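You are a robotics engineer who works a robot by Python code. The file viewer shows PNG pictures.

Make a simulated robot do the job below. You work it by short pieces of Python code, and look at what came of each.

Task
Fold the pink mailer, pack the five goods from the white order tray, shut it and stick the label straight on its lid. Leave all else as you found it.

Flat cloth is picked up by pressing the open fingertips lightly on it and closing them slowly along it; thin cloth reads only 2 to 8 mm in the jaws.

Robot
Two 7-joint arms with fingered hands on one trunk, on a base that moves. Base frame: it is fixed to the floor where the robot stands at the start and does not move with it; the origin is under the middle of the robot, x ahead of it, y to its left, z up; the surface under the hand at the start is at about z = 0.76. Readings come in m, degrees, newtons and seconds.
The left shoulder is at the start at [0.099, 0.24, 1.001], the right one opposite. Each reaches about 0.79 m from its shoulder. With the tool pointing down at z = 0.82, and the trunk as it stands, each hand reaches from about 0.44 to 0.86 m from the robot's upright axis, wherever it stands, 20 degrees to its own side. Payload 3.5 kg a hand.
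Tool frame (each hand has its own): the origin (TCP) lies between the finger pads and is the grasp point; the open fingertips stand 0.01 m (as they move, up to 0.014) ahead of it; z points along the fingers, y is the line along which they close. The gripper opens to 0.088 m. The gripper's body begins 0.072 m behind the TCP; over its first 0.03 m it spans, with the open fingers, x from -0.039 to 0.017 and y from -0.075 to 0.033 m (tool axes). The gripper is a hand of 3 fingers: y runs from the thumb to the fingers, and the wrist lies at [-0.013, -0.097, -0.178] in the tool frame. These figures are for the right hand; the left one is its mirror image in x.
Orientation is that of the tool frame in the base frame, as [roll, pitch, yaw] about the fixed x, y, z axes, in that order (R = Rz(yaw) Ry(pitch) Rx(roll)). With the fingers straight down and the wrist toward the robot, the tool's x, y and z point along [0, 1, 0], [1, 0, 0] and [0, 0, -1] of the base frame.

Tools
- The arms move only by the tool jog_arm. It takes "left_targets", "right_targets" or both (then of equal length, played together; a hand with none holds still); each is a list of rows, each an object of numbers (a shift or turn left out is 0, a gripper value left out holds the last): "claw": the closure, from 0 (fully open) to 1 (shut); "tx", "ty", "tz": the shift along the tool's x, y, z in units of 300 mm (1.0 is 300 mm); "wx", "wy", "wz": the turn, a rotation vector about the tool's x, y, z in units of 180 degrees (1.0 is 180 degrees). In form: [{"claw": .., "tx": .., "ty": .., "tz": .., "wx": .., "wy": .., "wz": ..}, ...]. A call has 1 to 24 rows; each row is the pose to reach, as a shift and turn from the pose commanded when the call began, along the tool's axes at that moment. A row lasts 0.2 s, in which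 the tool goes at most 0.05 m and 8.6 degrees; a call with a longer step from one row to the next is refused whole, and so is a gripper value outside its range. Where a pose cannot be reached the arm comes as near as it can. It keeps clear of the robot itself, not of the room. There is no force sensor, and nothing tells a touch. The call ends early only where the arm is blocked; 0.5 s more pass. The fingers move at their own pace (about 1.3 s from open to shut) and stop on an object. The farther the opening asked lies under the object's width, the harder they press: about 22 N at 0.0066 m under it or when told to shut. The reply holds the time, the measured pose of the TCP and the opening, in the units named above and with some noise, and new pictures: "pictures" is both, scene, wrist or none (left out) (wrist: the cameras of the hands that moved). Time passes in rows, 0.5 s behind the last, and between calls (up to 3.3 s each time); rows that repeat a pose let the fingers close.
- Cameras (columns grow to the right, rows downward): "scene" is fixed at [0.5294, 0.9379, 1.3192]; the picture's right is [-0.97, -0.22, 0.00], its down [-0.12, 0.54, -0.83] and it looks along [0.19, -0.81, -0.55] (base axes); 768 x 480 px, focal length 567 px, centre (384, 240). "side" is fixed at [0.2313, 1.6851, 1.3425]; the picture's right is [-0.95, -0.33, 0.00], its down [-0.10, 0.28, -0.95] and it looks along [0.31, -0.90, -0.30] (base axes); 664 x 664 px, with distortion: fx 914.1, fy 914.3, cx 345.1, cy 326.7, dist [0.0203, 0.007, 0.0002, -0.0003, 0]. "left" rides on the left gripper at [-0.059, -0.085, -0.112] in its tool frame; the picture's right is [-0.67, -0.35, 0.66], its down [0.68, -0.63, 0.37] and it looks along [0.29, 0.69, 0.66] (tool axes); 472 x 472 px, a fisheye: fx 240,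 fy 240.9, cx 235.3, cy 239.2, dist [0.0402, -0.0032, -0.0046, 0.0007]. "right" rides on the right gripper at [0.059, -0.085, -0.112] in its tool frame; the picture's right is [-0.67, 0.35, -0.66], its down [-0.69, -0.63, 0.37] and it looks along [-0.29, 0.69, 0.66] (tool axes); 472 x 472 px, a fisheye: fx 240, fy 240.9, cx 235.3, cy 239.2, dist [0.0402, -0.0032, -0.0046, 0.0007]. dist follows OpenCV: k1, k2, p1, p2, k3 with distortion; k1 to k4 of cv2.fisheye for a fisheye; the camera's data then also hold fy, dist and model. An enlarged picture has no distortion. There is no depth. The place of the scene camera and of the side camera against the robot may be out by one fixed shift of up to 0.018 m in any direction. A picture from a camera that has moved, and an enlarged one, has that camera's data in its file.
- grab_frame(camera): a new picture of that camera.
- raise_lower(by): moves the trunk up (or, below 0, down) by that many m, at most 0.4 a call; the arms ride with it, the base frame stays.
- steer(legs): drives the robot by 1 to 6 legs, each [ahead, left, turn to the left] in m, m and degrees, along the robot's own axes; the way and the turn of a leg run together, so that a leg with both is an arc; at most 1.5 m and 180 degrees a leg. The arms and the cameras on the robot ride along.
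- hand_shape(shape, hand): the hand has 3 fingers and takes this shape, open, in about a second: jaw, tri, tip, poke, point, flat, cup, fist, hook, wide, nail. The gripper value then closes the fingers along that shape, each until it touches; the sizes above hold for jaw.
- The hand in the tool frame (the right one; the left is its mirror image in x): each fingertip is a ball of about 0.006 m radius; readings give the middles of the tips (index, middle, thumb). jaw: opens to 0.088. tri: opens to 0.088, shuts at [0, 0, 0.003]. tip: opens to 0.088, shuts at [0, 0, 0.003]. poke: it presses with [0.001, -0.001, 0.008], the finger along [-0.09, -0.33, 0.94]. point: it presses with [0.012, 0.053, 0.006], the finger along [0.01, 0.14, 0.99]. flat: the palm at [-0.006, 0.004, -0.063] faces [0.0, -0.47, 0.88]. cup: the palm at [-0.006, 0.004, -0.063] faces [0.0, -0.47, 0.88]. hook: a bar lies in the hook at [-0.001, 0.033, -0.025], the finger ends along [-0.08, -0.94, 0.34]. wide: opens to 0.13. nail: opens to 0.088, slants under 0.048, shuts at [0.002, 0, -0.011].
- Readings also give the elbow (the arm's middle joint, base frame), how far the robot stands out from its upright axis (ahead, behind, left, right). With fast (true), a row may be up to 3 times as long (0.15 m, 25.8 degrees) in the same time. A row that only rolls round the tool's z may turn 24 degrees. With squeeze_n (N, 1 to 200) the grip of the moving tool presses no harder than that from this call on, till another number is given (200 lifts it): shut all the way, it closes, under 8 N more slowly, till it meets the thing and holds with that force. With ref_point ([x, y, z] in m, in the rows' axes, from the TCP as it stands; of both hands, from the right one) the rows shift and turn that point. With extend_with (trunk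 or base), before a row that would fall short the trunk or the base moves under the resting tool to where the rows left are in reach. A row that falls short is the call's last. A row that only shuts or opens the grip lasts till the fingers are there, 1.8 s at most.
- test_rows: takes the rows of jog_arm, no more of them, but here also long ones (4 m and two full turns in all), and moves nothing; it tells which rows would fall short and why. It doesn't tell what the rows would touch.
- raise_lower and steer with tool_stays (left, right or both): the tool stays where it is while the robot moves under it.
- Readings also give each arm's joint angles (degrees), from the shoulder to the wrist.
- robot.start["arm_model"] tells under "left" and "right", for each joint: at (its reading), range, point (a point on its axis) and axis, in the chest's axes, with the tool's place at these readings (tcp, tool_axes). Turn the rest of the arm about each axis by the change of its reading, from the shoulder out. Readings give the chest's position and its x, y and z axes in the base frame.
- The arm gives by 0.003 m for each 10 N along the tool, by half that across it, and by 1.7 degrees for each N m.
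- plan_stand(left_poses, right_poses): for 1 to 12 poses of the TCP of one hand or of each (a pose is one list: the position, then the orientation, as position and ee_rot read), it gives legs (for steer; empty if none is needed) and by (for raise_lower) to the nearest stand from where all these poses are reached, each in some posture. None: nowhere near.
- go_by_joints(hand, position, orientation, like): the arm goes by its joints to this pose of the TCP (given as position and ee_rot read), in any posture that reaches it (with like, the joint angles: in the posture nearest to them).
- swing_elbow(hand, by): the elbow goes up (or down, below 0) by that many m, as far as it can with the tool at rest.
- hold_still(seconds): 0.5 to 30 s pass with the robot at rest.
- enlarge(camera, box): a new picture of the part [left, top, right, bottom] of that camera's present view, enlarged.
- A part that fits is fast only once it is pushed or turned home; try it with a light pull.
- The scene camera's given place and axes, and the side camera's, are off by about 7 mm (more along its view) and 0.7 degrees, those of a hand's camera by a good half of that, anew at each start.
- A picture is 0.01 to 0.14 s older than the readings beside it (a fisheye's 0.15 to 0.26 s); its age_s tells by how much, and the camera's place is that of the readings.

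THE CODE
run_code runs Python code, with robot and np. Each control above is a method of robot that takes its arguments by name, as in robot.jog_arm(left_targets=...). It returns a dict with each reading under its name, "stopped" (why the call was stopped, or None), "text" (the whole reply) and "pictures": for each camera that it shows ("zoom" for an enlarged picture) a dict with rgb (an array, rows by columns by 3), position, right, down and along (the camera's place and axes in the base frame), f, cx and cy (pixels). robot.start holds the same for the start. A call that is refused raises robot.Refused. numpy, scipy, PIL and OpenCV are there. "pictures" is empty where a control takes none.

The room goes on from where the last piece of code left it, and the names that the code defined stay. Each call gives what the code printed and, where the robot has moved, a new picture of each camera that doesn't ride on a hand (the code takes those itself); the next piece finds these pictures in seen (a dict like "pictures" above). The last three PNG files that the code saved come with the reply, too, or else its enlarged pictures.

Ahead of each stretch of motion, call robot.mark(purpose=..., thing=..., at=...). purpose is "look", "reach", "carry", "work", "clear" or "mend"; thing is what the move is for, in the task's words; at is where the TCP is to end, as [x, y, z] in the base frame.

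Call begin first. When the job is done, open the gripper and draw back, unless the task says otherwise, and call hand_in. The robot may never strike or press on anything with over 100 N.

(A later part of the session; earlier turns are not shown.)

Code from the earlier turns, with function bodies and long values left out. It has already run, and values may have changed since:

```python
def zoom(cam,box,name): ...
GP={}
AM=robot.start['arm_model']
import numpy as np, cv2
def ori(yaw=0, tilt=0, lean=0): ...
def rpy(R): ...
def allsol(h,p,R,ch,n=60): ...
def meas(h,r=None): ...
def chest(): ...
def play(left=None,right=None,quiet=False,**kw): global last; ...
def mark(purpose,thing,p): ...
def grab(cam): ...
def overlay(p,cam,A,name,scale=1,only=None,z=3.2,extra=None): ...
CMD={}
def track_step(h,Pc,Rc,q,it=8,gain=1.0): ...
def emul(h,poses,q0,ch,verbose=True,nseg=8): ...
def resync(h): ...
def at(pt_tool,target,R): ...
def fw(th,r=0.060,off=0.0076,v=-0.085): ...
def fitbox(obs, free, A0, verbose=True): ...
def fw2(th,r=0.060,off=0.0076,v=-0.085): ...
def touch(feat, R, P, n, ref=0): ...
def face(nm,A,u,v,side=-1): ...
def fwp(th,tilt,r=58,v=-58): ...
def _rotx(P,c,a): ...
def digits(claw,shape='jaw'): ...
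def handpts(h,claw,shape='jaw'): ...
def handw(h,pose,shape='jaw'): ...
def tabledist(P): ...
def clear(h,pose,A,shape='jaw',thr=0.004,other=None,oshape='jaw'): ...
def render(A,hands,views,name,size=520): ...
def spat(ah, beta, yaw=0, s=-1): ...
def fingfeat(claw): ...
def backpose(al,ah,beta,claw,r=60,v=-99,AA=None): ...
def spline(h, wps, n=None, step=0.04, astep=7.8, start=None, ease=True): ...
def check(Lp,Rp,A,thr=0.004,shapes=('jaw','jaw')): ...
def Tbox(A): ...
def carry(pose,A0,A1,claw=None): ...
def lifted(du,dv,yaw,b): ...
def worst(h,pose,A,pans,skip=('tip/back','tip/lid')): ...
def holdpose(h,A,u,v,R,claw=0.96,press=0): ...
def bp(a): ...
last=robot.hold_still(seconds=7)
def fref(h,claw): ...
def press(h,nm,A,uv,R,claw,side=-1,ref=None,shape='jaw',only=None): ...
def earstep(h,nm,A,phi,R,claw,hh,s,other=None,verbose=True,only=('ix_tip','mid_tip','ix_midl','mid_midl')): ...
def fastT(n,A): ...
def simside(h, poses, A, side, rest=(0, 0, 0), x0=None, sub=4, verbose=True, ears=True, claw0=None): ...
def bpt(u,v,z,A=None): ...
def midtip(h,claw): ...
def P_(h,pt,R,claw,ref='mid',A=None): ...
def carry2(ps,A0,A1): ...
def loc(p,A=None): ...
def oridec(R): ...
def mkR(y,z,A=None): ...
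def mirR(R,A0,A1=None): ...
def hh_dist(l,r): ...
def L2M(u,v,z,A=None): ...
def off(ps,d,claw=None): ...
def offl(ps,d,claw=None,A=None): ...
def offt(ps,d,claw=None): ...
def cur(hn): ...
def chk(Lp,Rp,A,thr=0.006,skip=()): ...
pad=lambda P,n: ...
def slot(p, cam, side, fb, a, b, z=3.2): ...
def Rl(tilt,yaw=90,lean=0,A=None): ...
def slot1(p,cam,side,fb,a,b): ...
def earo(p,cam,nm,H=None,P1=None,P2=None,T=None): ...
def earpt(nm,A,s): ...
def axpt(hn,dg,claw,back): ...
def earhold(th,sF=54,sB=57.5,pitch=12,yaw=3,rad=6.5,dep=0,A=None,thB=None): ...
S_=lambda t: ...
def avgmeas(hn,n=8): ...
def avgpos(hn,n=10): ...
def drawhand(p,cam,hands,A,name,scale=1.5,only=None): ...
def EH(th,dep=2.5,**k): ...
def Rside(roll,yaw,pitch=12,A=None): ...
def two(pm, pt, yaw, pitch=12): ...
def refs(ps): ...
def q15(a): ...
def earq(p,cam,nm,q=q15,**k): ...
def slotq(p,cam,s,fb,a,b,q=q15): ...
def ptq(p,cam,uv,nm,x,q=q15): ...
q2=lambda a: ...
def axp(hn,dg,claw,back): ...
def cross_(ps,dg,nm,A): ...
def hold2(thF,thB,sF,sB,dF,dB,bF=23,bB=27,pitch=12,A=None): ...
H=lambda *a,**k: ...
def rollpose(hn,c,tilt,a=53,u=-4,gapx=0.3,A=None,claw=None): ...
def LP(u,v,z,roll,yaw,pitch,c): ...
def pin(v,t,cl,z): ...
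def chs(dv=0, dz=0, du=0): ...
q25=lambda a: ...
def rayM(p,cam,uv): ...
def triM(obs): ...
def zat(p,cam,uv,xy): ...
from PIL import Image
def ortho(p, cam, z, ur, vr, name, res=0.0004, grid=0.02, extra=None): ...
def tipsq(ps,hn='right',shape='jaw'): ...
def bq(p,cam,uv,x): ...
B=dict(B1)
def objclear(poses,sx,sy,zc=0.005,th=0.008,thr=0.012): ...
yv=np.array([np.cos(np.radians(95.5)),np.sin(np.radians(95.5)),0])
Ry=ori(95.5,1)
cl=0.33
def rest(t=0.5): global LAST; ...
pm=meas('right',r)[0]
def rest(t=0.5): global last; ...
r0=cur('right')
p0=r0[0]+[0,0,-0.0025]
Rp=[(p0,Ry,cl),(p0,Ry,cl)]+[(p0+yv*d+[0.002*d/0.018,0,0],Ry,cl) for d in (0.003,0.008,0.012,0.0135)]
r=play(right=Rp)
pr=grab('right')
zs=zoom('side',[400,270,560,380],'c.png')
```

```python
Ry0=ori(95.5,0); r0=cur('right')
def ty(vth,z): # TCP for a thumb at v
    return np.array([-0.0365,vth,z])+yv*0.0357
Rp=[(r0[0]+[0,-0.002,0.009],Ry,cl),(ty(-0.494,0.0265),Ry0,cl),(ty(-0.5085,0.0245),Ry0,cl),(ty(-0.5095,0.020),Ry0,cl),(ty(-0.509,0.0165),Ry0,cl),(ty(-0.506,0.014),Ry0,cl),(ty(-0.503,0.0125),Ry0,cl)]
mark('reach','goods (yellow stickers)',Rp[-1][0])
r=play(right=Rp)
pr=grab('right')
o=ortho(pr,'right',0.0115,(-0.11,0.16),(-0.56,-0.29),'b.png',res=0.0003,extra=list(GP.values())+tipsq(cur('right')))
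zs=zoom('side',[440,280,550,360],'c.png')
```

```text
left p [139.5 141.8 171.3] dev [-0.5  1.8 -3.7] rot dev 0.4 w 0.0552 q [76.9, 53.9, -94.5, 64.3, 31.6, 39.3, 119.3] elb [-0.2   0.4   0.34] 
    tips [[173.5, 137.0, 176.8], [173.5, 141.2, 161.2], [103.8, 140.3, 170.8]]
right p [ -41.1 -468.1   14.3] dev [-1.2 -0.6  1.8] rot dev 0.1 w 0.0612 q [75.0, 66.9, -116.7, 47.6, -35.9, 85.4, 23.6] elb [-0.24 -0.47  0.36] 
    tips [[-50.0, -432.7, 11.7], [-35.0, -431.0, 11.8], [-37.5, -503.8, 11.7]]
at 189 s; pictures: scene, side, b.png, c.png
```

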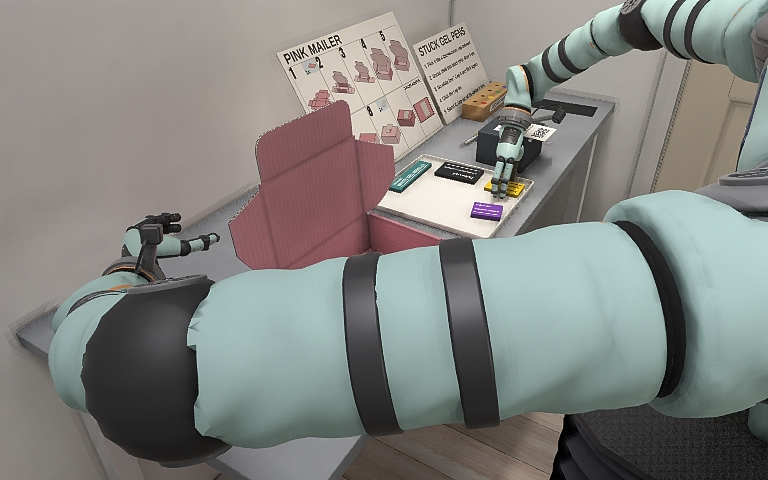

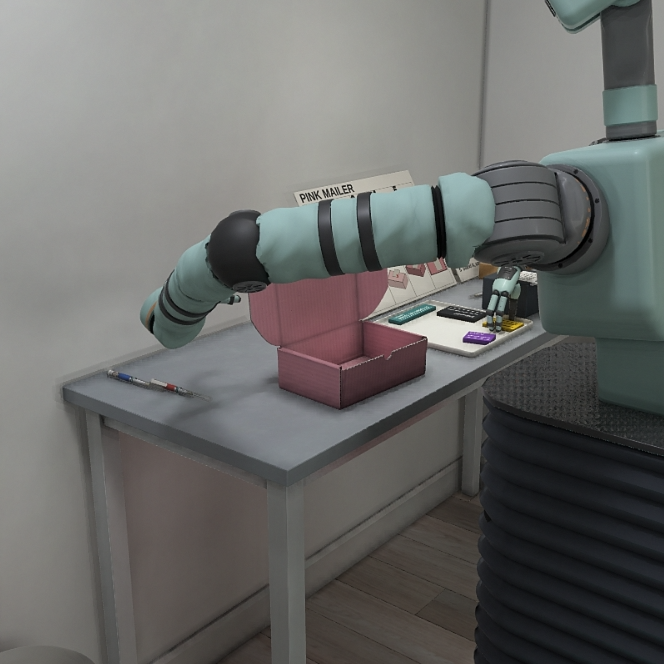

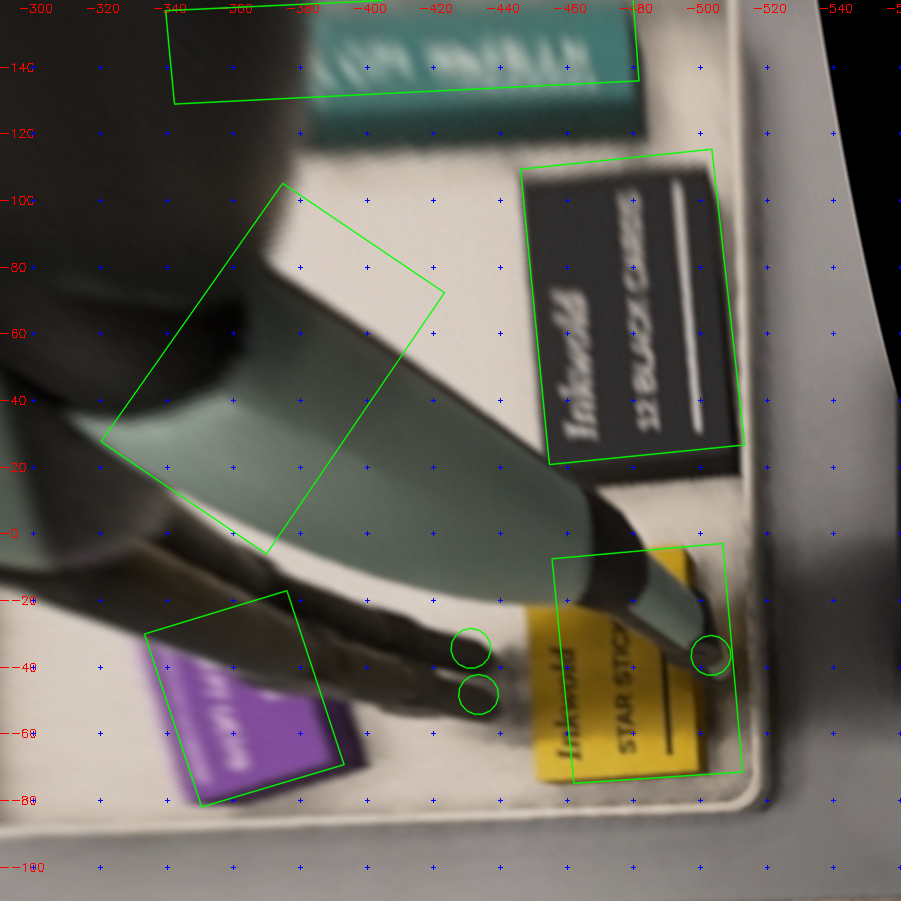

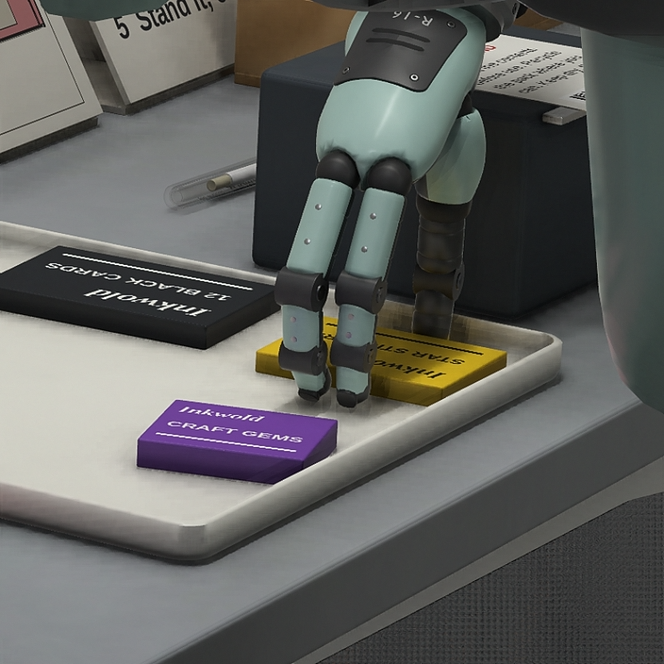

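```python
r0=cur('right'); g=off(r0,(0,1,-1.0))
r=play(right=[(g[0],g[1],0.45),(g[0],g[1],0.6),(g[0],g[1],0.7)])
resync('right'); r0=cur('right'); c=0.7; Rb0=Rl(0)
for u in (-4,-8,-12):
    for v in (-38,-42):
        print(u,v,[{k:x for k,x in clear('right',(bpt(u,v,z),Rb0,0.35),B,thr=0.02).items() if 'base' not in k and 'table' not in k and '/e' not in k} for z in (13,60,100)])
```

```text
left p [139.4 141.8 171.4] dev [-0.6  1.8 -3.6] rot dev 0.4 w 0.0552 q [76.9, 53.9, -94.5, 64.3, 31.6, 39.3, 119.3] elb [-0.2   0.4   0.34] 
    tips [[173.4, 137.0, 176.9], [173.4, 141.1, 161.3], [103.7, 140.3, 170.9]]
right p [ -41.1 -465.3   13.2] dev [-1.2  1.2  1.7] rot dev 0.3 w 0.0433 q [75.1, 66.9, -116.6, 47.8, -35.9, 85.1, 23.8] elb [-0.24 -0.47  0.36] 
    tips [[-49.2, -438.7, 9.6], [-33.8, -436.7, 10.5], [-38.2, -494.7, 10.0]]
-4 -38 [{'wrist/wingR': 1}, {'wrist/wingR': 16}, {}]
-4 -42 [{'wrist/wingR': 0, 'th_tip/rollR': 20}, {'wrist/wingR': 14, 'th_tip/rollR': 20}, {}]
-8 -38 [{'wrist/wingR': 5}, {'wrist/wingR': 19}, {}]
-8 -42 [{'wrist/wingR': 4, 'th_tip/rollR': 20}, {'wrist/wingR': 17, 'th_tip/rollR': 20}, {}]
-12 -38 [{'wrist/wingR': 9}, {}, {}]
-12 -42 [{'wrist/wingR': 8, 'th_tip/rollR': 20}, {'th_tip/rollR': 20}, {}]
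at 190 s; pictures: scene, side
```

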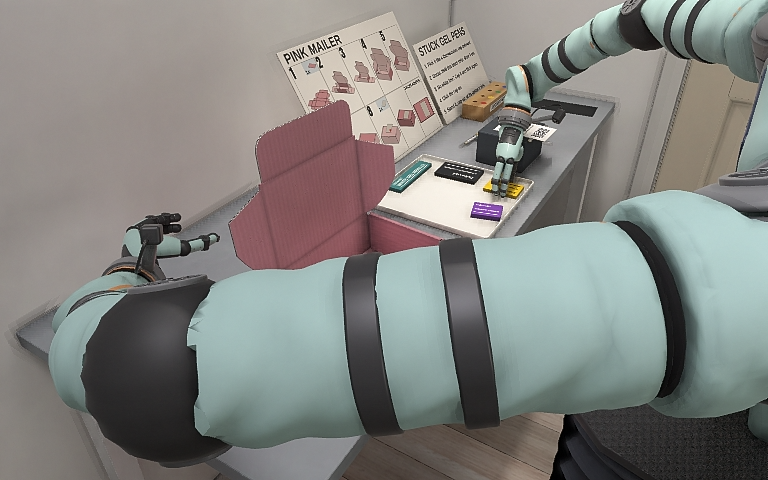

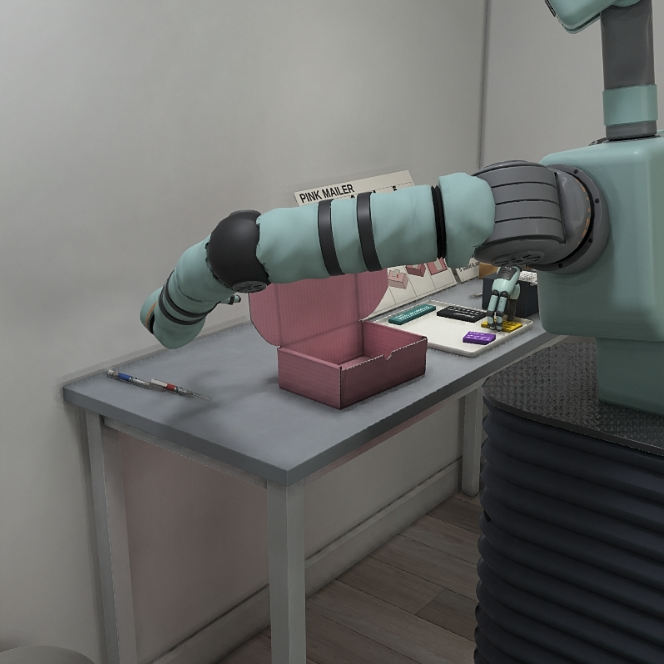

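```python
Rb0=Rl(0,88)
Rp=[off(r0,(0,0,5),c)]
Rp+=spline('right',[(r0[0]+[0,0.004,0.03],Ry0,c),(np.array([-0.035,-0.36,0.085]),ori(93,0),c),(bpt(-18,-130,106),Rb0,c),(bpt(-12,-55,100),Rb0,c),(bpt(-9,-39,70),Rb0,c),(bpt(-9,-38,42),Rb0,c)],start=Rp[0],step=0.044)
Rp+=[(bpt(-9,-38,z),Rb0,c) for z in (24,16,12.8)]
chk(None,[(a,b,0.5) for a,b,_ in Rp],B,thr=0.012); objclear(Rp,0.068,0.048)
mark('carry','goods (yellow stickers)',Rp[-1][0])
r=play(right=Rp)
pl=grab('left'); pr=grab('right')
overlay(pl,'left',B,'a.png',scale=2); overlay(pr,'right',B,'b.png',scale=2,only=['base','front','back','rollL','rollR','lid','wingR'])
```

```text
0 L [123 191 175]  | R [ -32 -422   18] table:ix_tip 9 | 
1 L [123 191 175]  | R [ -33 -411   53]  | 
2 L [123 191 175]  | R [ -32 -373   71]  | 
3 L [123 191 175]  | R [ -31 -326   83]  | 
4 L [123 191 175]  | R [ -29 -285   91]  | 
5 L [123 191 175]  | R [ -27 -244   97]  | 
6 L [123 191 175]  | R [ -24 -202  102]  | 
7 L [123 191 175]  | R [ -20 -160  105]  | 
8 L [123 191 175]  | R [ -17 -117  106]  | 
9 L [123 191 175]  | R [-14 -72 103]  | 
10 L [123 191 175]  | R [-10 -43  85]  | 
11 L [123 191 175]  | R [ -9 -38  42]  | 
12 L [123 191 175]  | R [ -9 -38  24] base:mid_tip 12 wingR:wrist 12 | 
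13 L [123 191 175]  | R [ -9 -38  16] base:ix_tip 4 wingR:wrist 10 table:ix_tip 7 | 
14 L [123 191 175]  | R [ -9 -38  13] base:ix_tip 1 wingR:wrist 9 table:ix_tip 4 | 
  obj 12 {'base': 12}
  obj 13 {'base': 4}
  obj 14 {'base': 1}
left p [139.9 143.7 172.6] dev [-0.1  3.7 -2.4] rot dev 0.4 w 0.0552 q [77.3, 54.6, -94.3, 65.4, 31.9, 38.7, 119.3] elb [-0.2   0.4   0.34] 
    tips [[173.9, 138.9, 178.1], [173.8, 143.0, 162.5], [104.2, 142.2, 172.1]]
right p [ -1.3 -85.6  13. ] dev [ 0.5 -2.6  0.2] rot dev 0.2 w 0.043 q [94.9, 40.8, -118.6, 80.2, -27.3, 27.2, 92.1] elb [-0.15 -0.33  0.39] 
    tips [[-4.0, -58.7, 10.2], [9.9, -59.8, 10.6], [-3.4, -115.2, 10.5]]
at 194 s; pictures: scene, side, a.png, b.png
```

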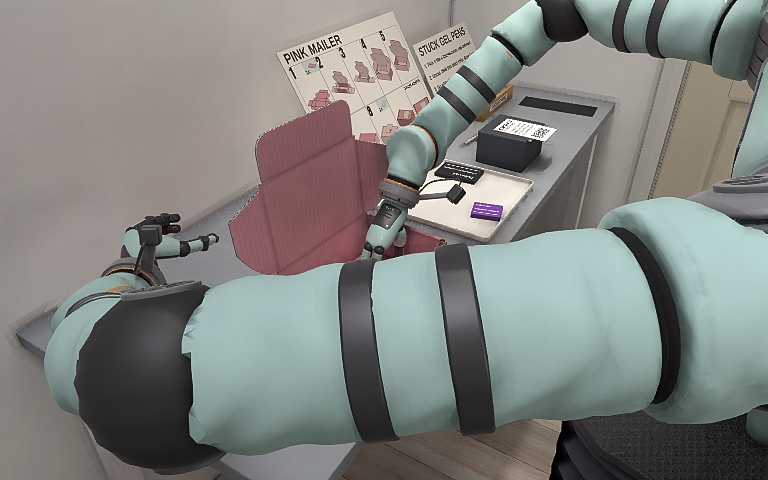

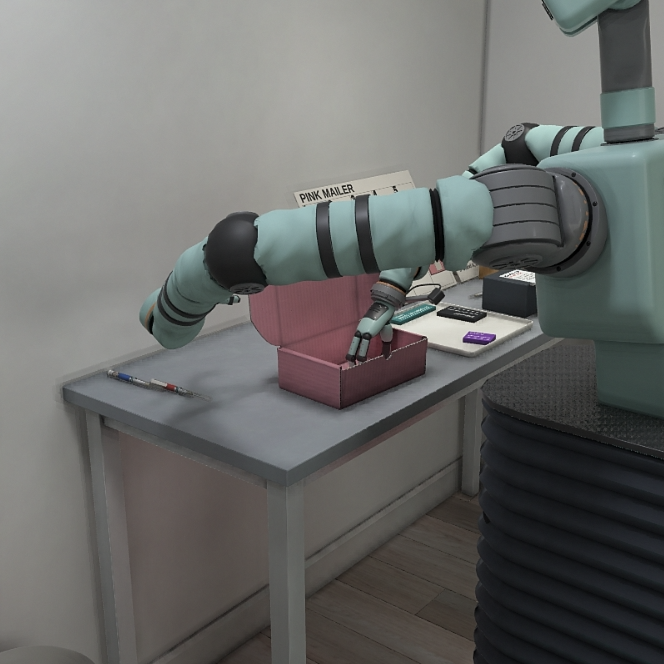

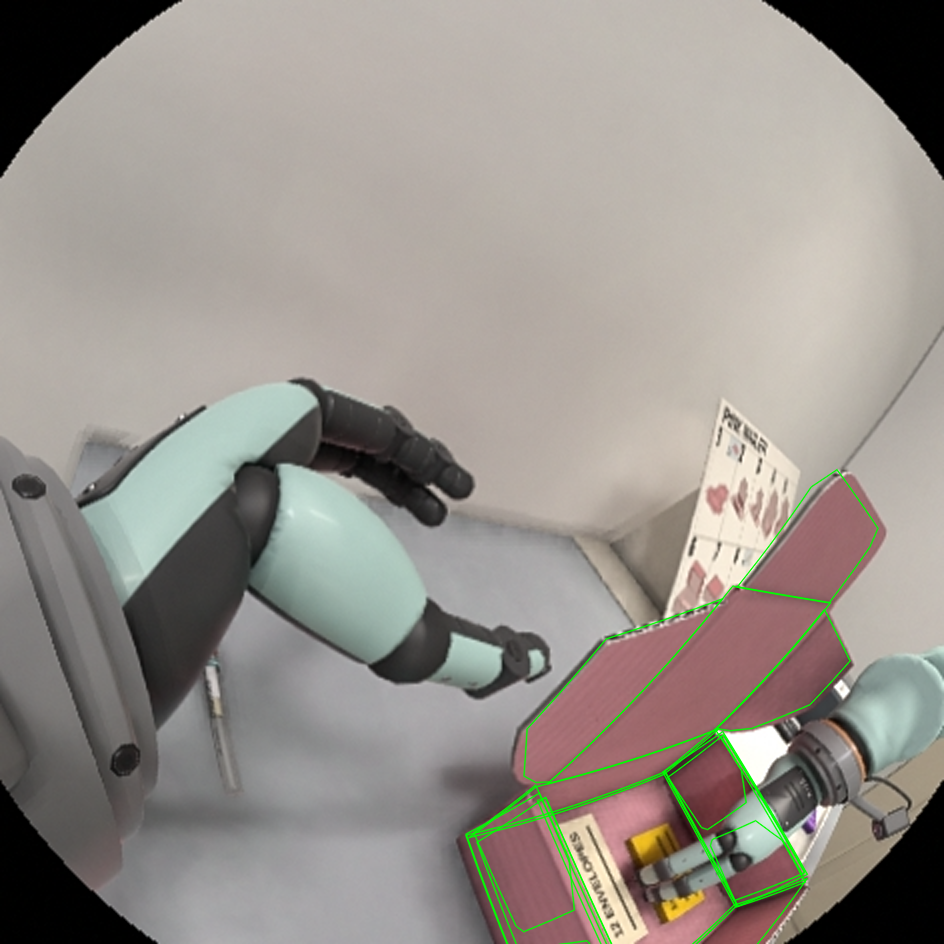

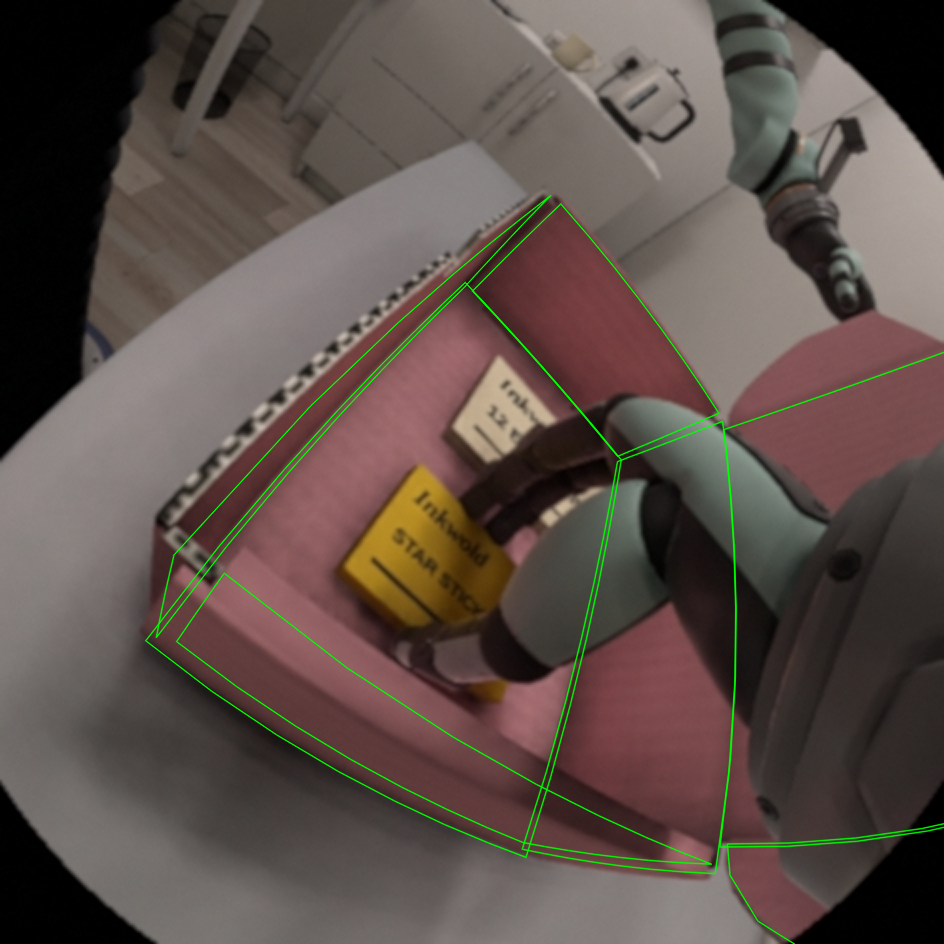

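```python
resync('right'); r0=cur('right')
cp=np.array([-0.0498,-0.362,0.0135]); Rq=ori(107.5,0); cl=0.35
rel=[off(r0,(0,0,0.3),0.38),off(r0,(0,0,14),0.38)]
Rp=spline('right',[(bpt(-11,-42,78),Rb0,0.37),(bpt(-18,-85,100),Rl(0,92),cl),(bpt(-30,-170,100),Rl(0,100),cl),(cp+[0.002,0.02,0.05],Rq,cl),(cp+[0,0,0.02],Rq,cl)],start=rel[-1],step=0.045)
Rp=rel+Rp+[(cp+[0,0,0.007],Rq,cl),(cp+[0,0,0.003],Rq,cl)]
chk(None,Rp,B,thr=0.012)
mark('reach','goods (purple gems)',cp)
r=play(right=Rp)
pr=grab('right')
o=ortho(pr,'right',0.0125,(-0.11,0.16),(-0.52,-0.25),'b.png',res=0.0003,extra=list(GP.values())+tipsq((meas('right')[0],Rq,cl)))
```

```text
0 L [123 191 175]  | R [ -8 -41  13] base:mid_tip 1 wingR:wrist 8 table:mid_tip 4 | 
1 L [123 191 175]  | R [ -8 -41  27] wingR:wrist 11 | 
2 L [123 191 175]  | R [-10 -42  74]  | 
3 L [123 191 175]  | R [-16 -74  98]  | 
4 L [123 191 175]  | R [ -23 -118  100]  | 
5 L [123 191 175]  | R [ -29 -163  100]  | 
6 L [123 191 175]  | R [ -35 -208   97]  | 
7 L [123 191 175]  | R [ -40 -254   85]  | 
8 L [123 191 175]  | R [ -44 -293   67]  | 
9 L [123 191 175]  | R [ -45 -319   34]  | 
10 L [123 191 175]  | R [ -45 -319   20] table:mid_tip 11 | 
11 L [123 191 175]  | R [ -45 -319   16] table:mid_tip 7 | 
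left p [139.1 141.5 171.5] dev [-0.9  1.5 -3.5] rot dev 0.4 w 0.0552 q [76.8, 53.8, -94.5, 64.1, 31.6, 39.4, 119.3] elb [-0.2   0.4   0.34] 
    tips [[173.1, 136.8, 177.0], [173.0, 140.9, 161.4], [103.4, 140.1, 171.0]]
right p [ -48.5 -360.9   16.9] dev [1.3 1.1 0.4] rot dev 0.2 w 0.0573 q [84.3, 66.2, -119.3, 69.6, -38.4, 70.6, 34.3] elb [-0.22 -0.46  0.39] 
    tips [[-63.7, -329.9, 14.4], [-49.0, -325.2, 13.7], [-37.7, -394.7, 13.2]]
at 198 s; pictures: scene, side, b.png
```

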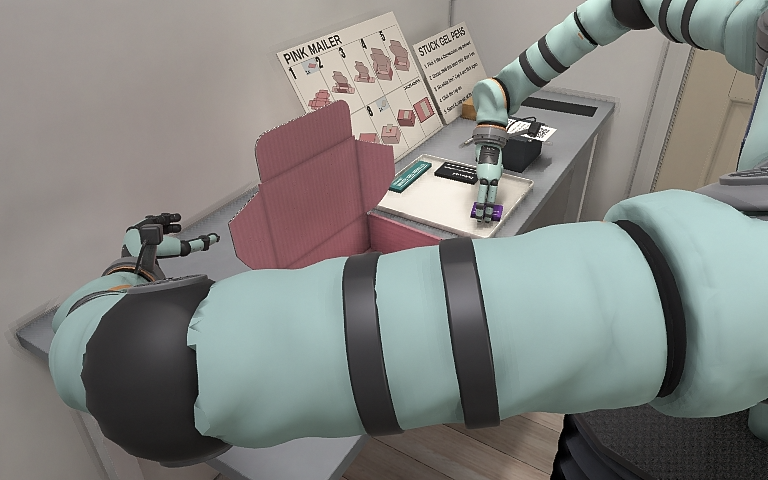

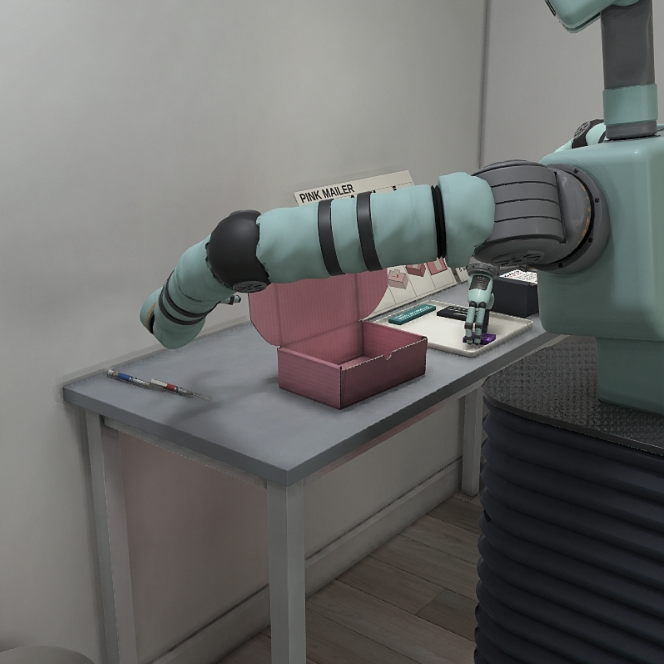

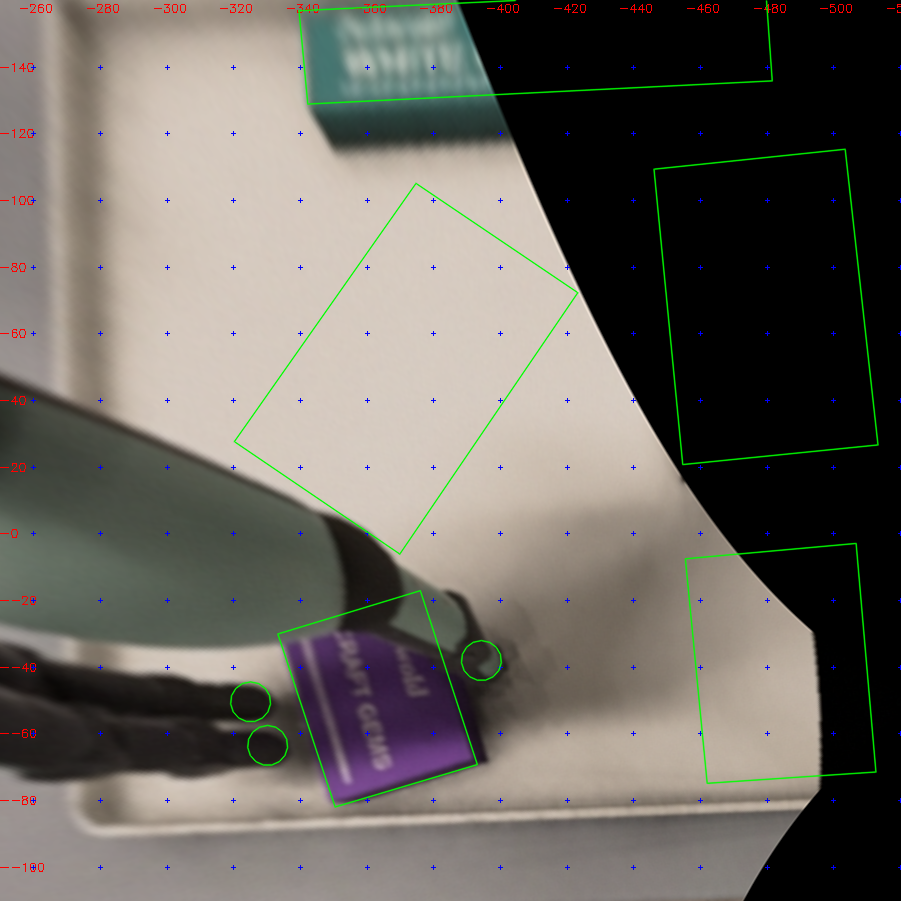

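```python
resync('right'); r0=cur('right'); g=(np.array([r0[0][0]-0.0005,r0[0][1]-0.0005,0.0133]),Rq,cl); c=0.72
r=play(right=[g,(g[0],Rq,0.5),(g[0],Rq,0.65),(g[0],Rq,c)])
w=r['right_opening'] if 'right_opening' in r else None
print([k for k in r.keys()])
```

```text
left p [139.  141.7 171.5] dev [-1.   1.7 -3.5] rot dev 0.3 w 0.0552 q [76.8, 53.8, -94.5, 64.1, 31.6, 39.4, 119.3] elb [-0.2   0.4   0.34] 
    tips [[173.0, 137.0, 177.1], [173.0, 141.2, 161.5], [103.3, 140.2, 171.0]]
right p [ -50.1 -361.    13.3] dev [-1.1  0.4 -0. ] rot dev 0.2 w 0.0396 q [83.8, 66.0, -119.2, 69.6, -38.2, 70.2, 34.2] elb [-0.22 -0.45  0.39] 
    tips [[-62.2, -339.6, 10.2], [-48.1, -333.9, 11.1], [-42.2, -387.7, 11.3]]
['stopped', 'text', 't', 'left_position', 'left_ee_rot', 'left_gripper_width', 'left_shape', 'left_fingertips', 'left_joint angles', 'left_elbow', 'right_position', 'right_ee_rot', 'right_gripper_width', 'right_shape', 'right_fingertips', 'right_joint angles', 'right_elbow', "right joints allow a turn about the tool's z of", 'trunk travel left (down, up)', 'robot x, y, heading', 'stands out', 'chest position', 'chest axes', 'pictures']
at 199 s; pictures: scene, side
```

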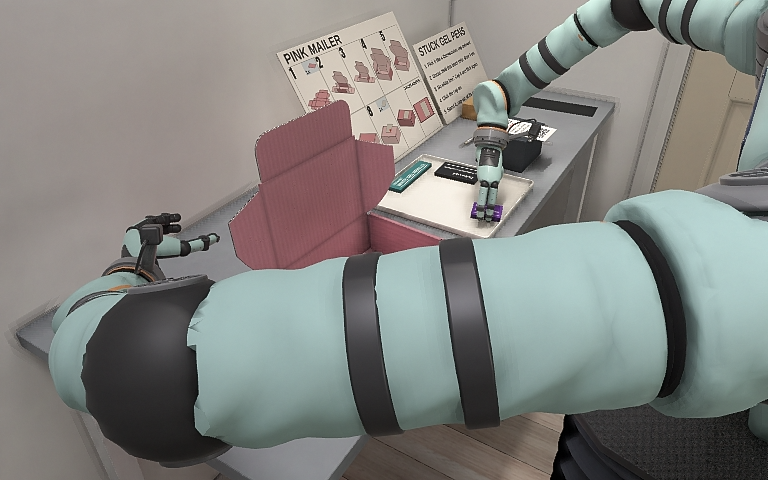

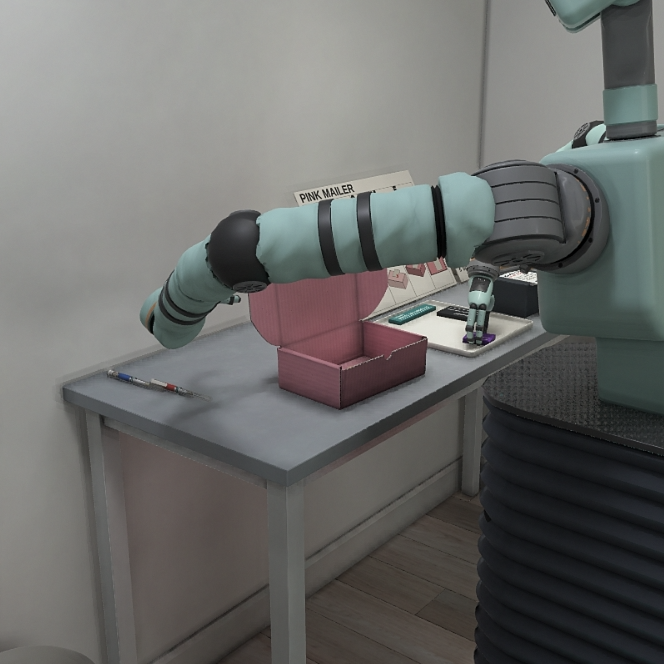

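```python
resync('right'); r0=cur('right')
Rp=[off(r0,(0,0,5),c)]
Rp+=spline('right',[(r0[0]+[0.001,0.004,0.032],Rq,c),(np.array([-0.037,-0.28,0.09]),ori(100,0),c),(bpt(-18,-130,106),Rl(0,92),c),(bpt(-11,-56,102),Rb0,c),(bpt(-7,-40,74),Rb0,c),(bpt(-7,-39,48),Rb0,c)],start=Rp[0],step=0.044)
Rp+=[(bpt(-7,-39,z),Rb0,c) for z in (31,23.5,20.3)]
chk(None,[(a,b,0.5) for a,b,_ in Rp],B,thr=0.012); objclear(Rp,0.054,0.045)
mark('carry','goods (purple gems)',Rp[-1][0])
r=play(right=Rp)
pl=grab('left'); pr=grab('right')
Image.fromarray(pr['rgb']).resize((944,944)).save('b.png')
ch=chest()
print(AM['right']['range'])
for nm,p,R in [('black',np.array([0.066,-0.477,0.005]),ori(5.6,0)),('teal',np.array([0.146,-0.41,0.013]),ori(3,0)),('boxb',bpt(3,40,20),Rl(0,0)),('boxt',bpt(0,0,28),Rl(0,0)),('over',bpt(-10,-60,110),Rl(0,0))]:
    print(nm,[(round(m),np.round(q).astype(int).tolist(),np.round(e,2).tolist()) for m,q,e in allsol('right',p,R,ch)])
```

```text
0 L [123 191 175]  | R [ -46 -318   18] table:mid_tip 9 | 
1 L [123 191 175]  | R [ -44 -309   54]  | 
2 L [123 191 175]  | R [ -40 -275   77]  | 
3 L [123 191 175]  | R [ -36 -234   91]  | 
4 L [123 191 175]  | R [ -29 -196   99]  | 
5 L [123 191 175]  | R [ -22 -156  105]  | 
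6 L [123 191 175]  | R [ -17 -116  106]  | 
7 L [123 191 175]  | R [-13 -73 104]  | 
8 L [123 191 175]  | R [ -8 -44  89]  | 
9 L [123 191 175]  | R [ -7 -39  48]  | 
10 L [123 191 175]  | R [ -7 -39  31] wingR:wrist 11 | 
11 L [123 191 175]  | R [ -7 -39  24] base:mid_tip 11 wingR:wrist 10 | 
12 L [123 191 175]  | R [ -7 -39  20] base:ix_tip 8 wingR:wrist 9 table:mid_tip 11 | 
  obj 11 {'base': 11}
  obj 12 {'base': 8}
left p [139.  143.7 171.3] dev [-1.   3.7 -3.7] rot dev 0.4 w 0.0552 q [76.8, 53.9, -94.5, 64.3, 31.6, 39.3, 119.2] elb [-0.2   0.4   0.34] 
    tips [[173.0, 138.9, 176.8], [173.0, 143.0, 161.2], [103.3, 142.2, 170.8]]
right p [  0.8 -82.5  19.7] dev [ 0.7  1.6 -0.6] rot dev 0.2 w 0.0389 q [94.8, 40.6, -118.2, 79.8, -28.1, 27.7, 92.8] elb [-0.15 -0.33  0.39] 
    tips [[-2.5, -58.2, 16.5], [12.8, -58.1, 17.5], [-1.7, -110.3, 17.7]]
[[-66.0, 170.0], [-23.0, 147.0], [-147.0, 147.0], [2.0, 144.0], [-164.0, 164.0], [-164.0, 164.0], [-172.0, 172.0]]
black [(63, [43, 66, -49, 65, 90, -39, 9], [-0.3, -0.49, 0.28]), (62, [32, 40, 5, 64, 66, -70, 0], [-0.31, -0.43, 0.18]), (50, [67, 71, -95, 66, 114, -18, 0], [-0.26, -0.49, 0.35]), (37, [46, 14, 54, 65, 35, -89, -23], [-0.25, -0.32, 0.16]), (33, [76, 10, 111, 65, -9, -80, -61], [-0.17, -0.26, 0.26]), (26, [81, 68, -121, 65, -25, 9, 139], [-0.24, -0.47, 0.38]), (22, [60, 8, 83, 66, 142, 88, 87], [-0.2, -0.27, 0.2]), (18, [33, 51, -13, 64, -136, 59, 154], [-0.31, -0.46, 0.22]), (10, [88, 19, 137, 65, 112, 66, 64], [-0.15, -0.28, 0.33]), (8, [86, 66, -133, 65, -156, -9, -74], [-0.22, -0.46, 0.39]), (7, [89, 63, -140, 65, 41, 11, 83], [-0.21, -0.45, 0.4]), (2, [81, 68, -122, 65, 162, -9, -39], [-0.24, -0.47, 0.38])]
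teal [(46, [74, 55, -97, 48, 113, -25, 10], [-0.2, -0.42, 0.33]), (46, [57, 51, -52, 48, 84, -44, 15], [-0.23, -0.43, 0.27]), (45, [49, 33, -1, 47, 55, -64, 5], [-0.23, -0.38, 0.21]), (36, [58, 13, 52, 48, 18, -73, -19], [-0.2, -0.29, 0.21]), (33, [81, 10, 114, 48, 119, 60, 97], [-0.16, -0.25, 0.29]), (31, [75, 8, 98, 48, -16, -65, -43], [-0.17, -0.25, 0.26]), (11, [49, 37, -9, 47, -153, 61, 154], [-0.23, -0.39, 0.22]), (6, [89, 47, -141, 48, 2, 14, 134], [-0.17, -0.38, 0.37]), (6, [83, 52, -120, 48, -48, 17, 166], [-0.19, -0.4, 0.35]), (2, [90, 46, -145, 48, -159, -14, -47], [-0.17, -0.38, 0.37]), (2, [56, 15, 46, 48, 162, 73, 124], [-0.21, -0.3, 0.2])]
boxb [(48, [77, 25, -85, 86, 58, -86, 119], [-0.16, -0.28, 0.29]), (22, [40, -1, -31, 85, 21, -100, 76], [-0.29, -0.21, 0.13]), (18, [109, 14, -129, 86, -139, 52, -68], [-0.15, -0.18, 0.42]), (3, [38, -3, -28, 85, 137, 100, -169], [-0.29, -0.2, 0.13])]
boxt [(50, [59, 28, -63, 94, 50, -97, 106], [-0.2, -0.32, 0.22]), (30, [101, 28, -117, 94, 63, -64, 135], [-0.14, -0.26, 0.4]), (14, [112, 19, -133, 93, -144, 51, -62], [-0.14, -0.2, 0.44]), (13, [43, 14, -40, 93, 151, 104, -159], [-0.26, -0.28, 0.14]), (12, [30, -11, -15, 92, 10, -98, 55], [-0.33, -0.17, 0.11]), (3, [28, -20, -6, 92, 124, 92, 168], [-0.35, -0.13, 0.12])]
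over [(34, [48, 29, -39, 110, 59, -119, 98], [-0.24, -0.35, 0.19]), (33, [101, 47, -107, 111, 67, -74, 128], [-0.16, -0.35, 0.44]), (18, [117, 40, -126, 111, -146, 58, -74], [-0.16, -0.3, 0.5]), (16, [33, -7, -9, 109, 123, 121, 154], [-0.32, -0.19, 0.11]), (9, [32, -14, -4, 109, 19, -117, 49], [-0.33, -0.16, 0.12]), (2, [50, 32, -42, 110, 162, 117, -158], [-0.23, -0.35, 0.2])]
at 202 s; pictures: scene, side, b.png
```

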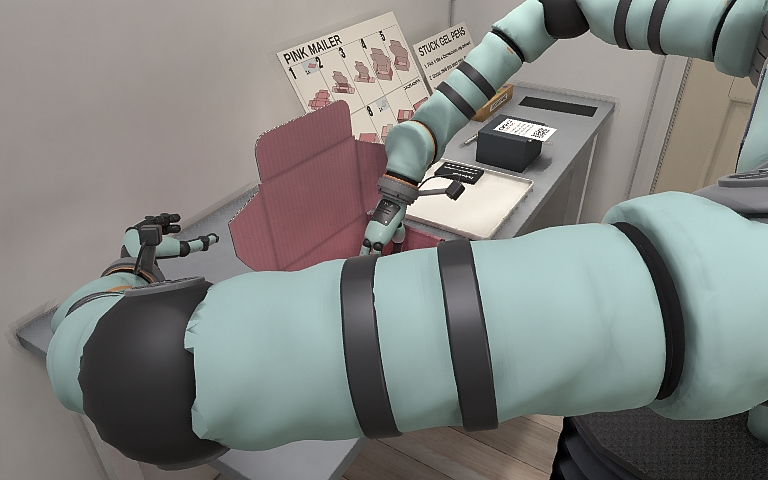

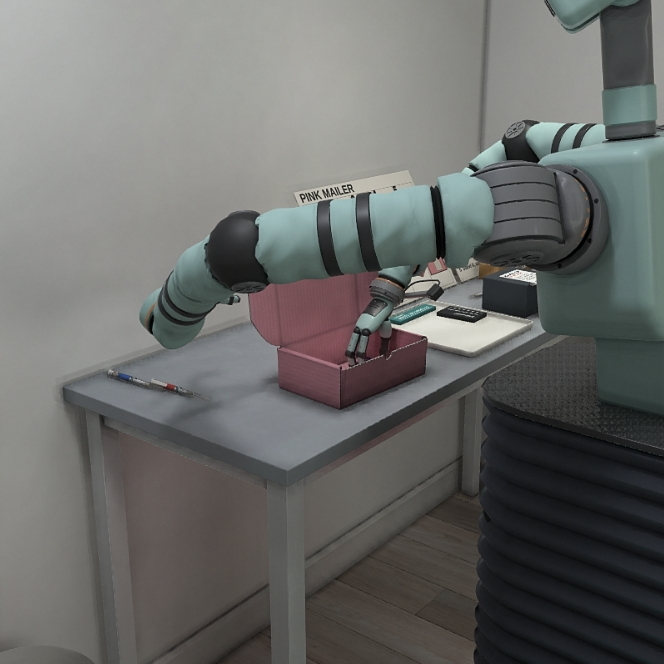

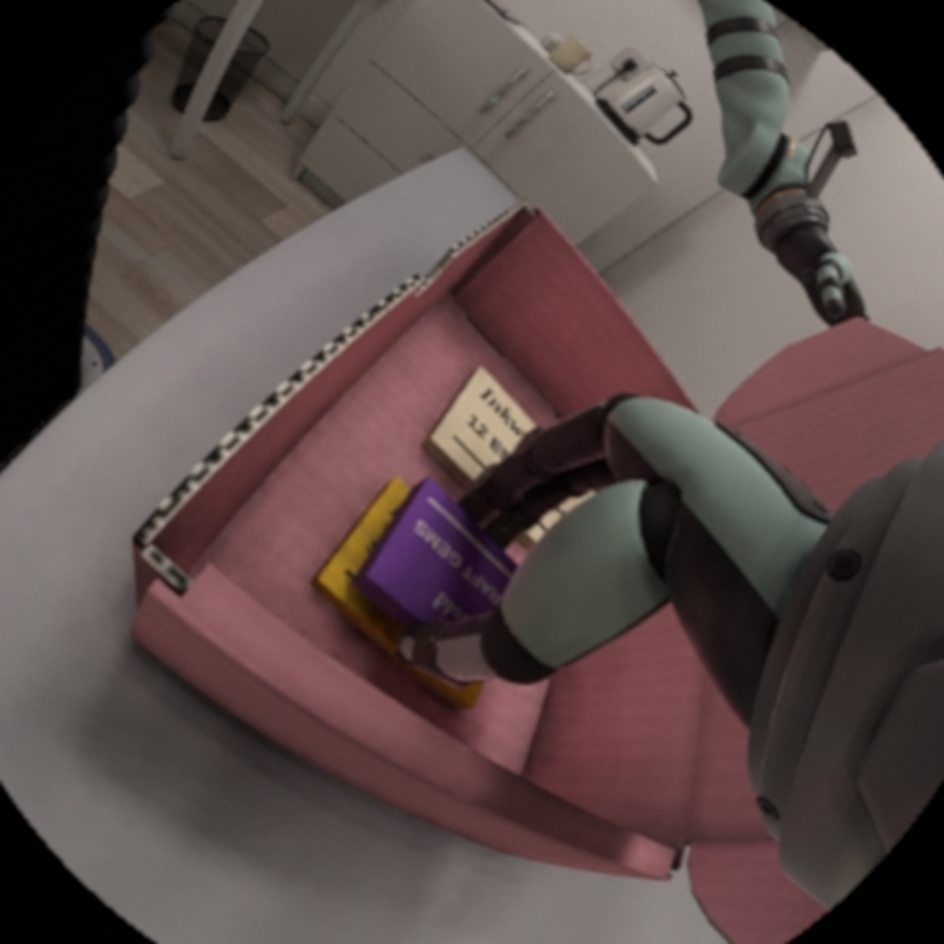

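```python
qR=np.array(last['right_joint angles']); resync('right'); r0=cur('right')
cbk=np.array([0.066,-0.477,0.0]); Rk=ori(5.6,0)
def path1(y1,y2,y3):
    return spline('right',[(bpt(-10,-42,80),Rl(0,86),0.4),(bpt(-18,-90,104),Rl(0,y1),0.4),(bpt(-18,-190,104),Rl(0,y2),0.4),(np.array([0.03,-0.38,0.085]),ori(y3,0),0.3),(cbk+[0,0,0.05],Rk,0.1)],step=0.045)
for ys in [(72,48,20),(60,25,8),(80,65,30)]:
    P=path1(*ys); print(ys,len(P))
    back=spline('right',[(np.array([0.03,-0.38,0.09]),Rk,0.3),(bpt(-5,-130,106),Rl(0,0),0.3),(bpt(2,30,100),Rl(0,0),0.3),(bpt(3,40,20),Rl(0,0),0.3)],start=P[-1],step=0.045)
    q,o=emul('right',P[1::2]+[P[-1]]+back[1::2]+[back[-1]],qR,ch)
```

```text
(72, 48, 20) 13
     [-0.003 -0.086  0.077] err 0.000 marg 31 [  95.   48. -108.   87.  -51.   33.  113.] elbow [-0.16 -0.36  0.41]
     [-0.013 -0.135  0.104] err 0.000 marg 32 [ 102.   59. -115.  100.  -60.   21.  138.] elbow [-0.19 -0.4   0.45]
     [-0.017 -0.197  0.104] err 0.000 marg 11 [ 114.   62. -136.  107.  -40.    5.  140.] elbow [-0.21 -0.41  0.5 ]
     [-0.011 -0.27   0.102] err 0.000 marg 3 [ 116.   68. -144.  107.   -3.   -1.  112.] elbow [-0.23 -0.44  0.5 ]
     [ 0.021 -0.357  0.089] err 0.000 marg 2 [ 111.   72. -145.   97.    8.    1.  106.] elbow [-0.24 -0.45  0.49]
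     [ 0.051 -0.438  0.067] err 0.000 marg 3 [  99.   74. -135.   82.  -30.    6.  146.] elbow [-0.24 -0.47  0.45]
     [ 0.066 -0.477  0.05 ] err 0.000 marg 12 [  92.   72. -130.   71.  -25.   10.  142.] elbow [-0.24 -0.47  0.42]
     [ 0.039 -0.413  0.081] err 0.040 marg 1 [ 111.   70. -146.   91.    9.   -5.  125.] elbow [-0.23 -0.45  0.49]
     [ 0.022 -0.344  0.095] err 0.032 marg 1 [  95.   80. -115.  105.   57.  -34.   82.] elbow [-0.27 -0.49  0.45]
     [ 0.007 -0.27   0.102] err 0.000 marg 31 [ 71.  75. -79. 113.  61. -63.  90.] elbow [-0.26 -0.49  0.38]
     [-0.001 -0.195  0.106] err 0.000 marg 28 [ 64.  61. -66. 116.  64. -86. 102.] elbow [-0.23 -0.46  0.32]
     [ 0.002 -0.111  0.105] err 0.000 marg 29 [  64.   44.  -62.  110.   65. -102.  110.] elbow [-0.2  -0.39  0.28]
     [ 0.01  -0.031  0.102] err 0.000 marg 35 [  67.   29.  -61.   99.   64. -108.  112.] elbow [-0.18 -0.31  0.26]
     [ 0.013 -0.008  0.069] err 0.000 marg 46 [  64.   23.  -61.   92.   56. -105.  109.] elbow [-0.19 -0.29  0.23]
     [ 0.013 -0.006  0.02 ] err 0.000 marg 41 [ 57.  18. -59.  86.  46. -98. 103.] elbow [-0.21 -0.27  0.2 ]
(60, 25, 8) 17
     [-0.002 -0.086  0.076] err 0.000 marg 31 [  95.   48. -108.   87.  -51.   33.  113.] elbow [-0.16 -0.36  0.41]
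     [-0.008 -0.104  0.096] err 0.000 marg 31 [ 102.   53. -116.   97.  -57.   20.  138.] elbow [-0.17 -0.38  0.45]
     [-0.013 -0.137  0.104] err 0.000 marg 11 [ 116.   51. -136.  105.  -21.    1.  130.] elbow [-0.18 -0.36  0.5 ]
     [-0.016 -0.172  0.104] err 0.000 marg 9 [ 113.   60. -132.  111.   40.  -14.   81.] elbow [-0.2  -0.4   0.49]
     [-0.017 -0.216  0.104] err 0.000 marg 18 [ 82.  74. -92. 116.  62. -43.  65.] elbow [-0.25 -0.48  0.41]
     [-0.008 -0.279  0.101] err 0.000 marg 28 [ 65.  80. -73. 114.  65. -49.  63.] elbow [-0.29 -0.51  0.38]
     [ 0.024 -0.365  0.088] err 0.000 marg 32 [ 54.  80. -63. 101.  73. -45.  50.] elbow [-0.31 -0.52  0.36]
     [ 0.052 -0.44   0.066] err 0.000 marg 45 [ 48.  76. -55.  83.  85. -42.  28.] elbow [-0.31 -0.52  0.33]
     [ 0.066 -0.477  0.05 ] err 0.000 marg 62 [ 43.  70. -45.  71.  90. -45.  14.] elbow [-0.31 -0.51  0.3 ]
     [ 0.039 -0.413  0.081] err 0.000 marg 53 [ 39.  74. -40.  91.  77. -53.  38.] elbow [-0.33 -0.52  0.31]
     [ 0.022 -0.344  0.095] err 0.000 marg 40 [ 40.  71. -39. 104.  69. -65.  58.] elbow [-0.32 -0.51  0.3 ]
     [ 0.007 -0.27   0.102] err 0.000 marg 31 [ 43.  63. -40. 113.  64. -82.  77.] elbow [-0.29 -0.49  0.28]
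     [-0.001 -0.195  0.106] err 0.000 marg 29 [ 49.  52. -45. 115.  63. -98.  94.] elbow [-0.25 -0.44  0.25]
     [ 0.002 -0.111  0.105] err 0.000 marg 29 [  56.   39.  -51.  110.   63. -109.  104.] elbow [-0.21 -0.38  0.24]
     [ 0.01  -0.031  0.102] err 0.000 marg 35 [  63.   26.  -56.   99.   61. -112.  109.] elbow [-0.19 -0.31  0.24]
     [ 0.013 -0.008  0.069] err 0.000 marg 44 [  62.   21.  -58.   92.   54. -107.  107.] elbow [-0.19 -0.28  0.22]
     [ 0.013 -0.006  0.02 ] err 0.000 marg 41 [ 56.  18. -58.  86.  45. -99. 102.] elbow [-0.21 -0.27  0.19]
(80, 65, 30) 13
     [-0.002 -0.086  0.076] err 0.000 marg 31 [  95.   48. -108.   87.  -51.   33.  113.] elbow [-0.16 -0.36  0.41]
     [-0.015 -0.162  0.104] err 0.000 marg 39 [  94.   64. -105.   99.  -64.   31.  128.] elbow [-0.21 -0.43  0.43]
     [-0.016 -0.249  0.104] err 0.000 marg 36 [  87.   77. -101.  103.  -70.   30.  136.] elbow [-0.26 -0.48  0.43]
     [ 0.004 -0.32   0.097] err 0.000 marg 28 [  85.   82. -103.   98.  -70.   26.  144.] elbow [-0.28 -0.5   0.43]
     [ 0.032 -0.385  0.084] err 0.000 marg 26 [  93.   80. -119.   89.  -53.   17.  144.] elbow [-0.27 -0.49  0.44]
     [ 0.055 -0.447  0.063] err 0.000 marg 19 [  94.   75. -128.   78.  -33.   11.  142.] elbow [-0.25 -0.48  0.43]
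     [ 0.066 -0.477  0.05 ] err 0.000 marg 17 [  92.   72. -130.   71.  -25.   10.  142.] elbow [-0.24 -0.47  0.42]
     [ 0.039 -0.413  0.081] err 0.040 marg 1 [ 111.   70. -146.   91.    9.   -5.  125.] elbow [-0.23 -0.45  0.49]
     [ 0.022 -0.344  0.095] err 0.032 marg 1 [  95.   80. -115.  105.   57.  -34.   82.] elbow [-0.27 -0.49  0.45]
     [ 0.007 -0.27   0.102] err 0.000 marg 31 [ 71.  75. -79. 113.  61. -63.  90.] elbow [-0.26 -0.49  0.38]
     [-0.001 -0.195  0.106] err 0.000 marg 28 [ 64.  61. -66. 116.  64. -86. 102.] elbow [-0.23 -0.46  0.32]
     [ 0.002 -0.111  0.105] err 0.000 marg 29 [  64.   44.  -62.  110.   65. -102.  110.] elbow [-0.2  -0.39  0.28]
     [ 0.01  -0.031  0.102] err 0.000 marg 35 [  67.   29.  -61.   99.   64. -108.  112.] elbow [-0.18 -0.31  0.26]
     [ 0.013 -0.008  0.069] err 0.000 marg 46 [  64.   23.  -61.   92.   56. -105.  109.] elbow [-0.19 -0.29  0.23]
     [ 0.013 -0.006  0.02 ] err 0.000 marg 41 [ 57.  18. -59.  86.  46. -98. 103.] elbow [-0.21 -0.27  0.2 ]
at 202 s; pictures: none, as the robot has not moved
```

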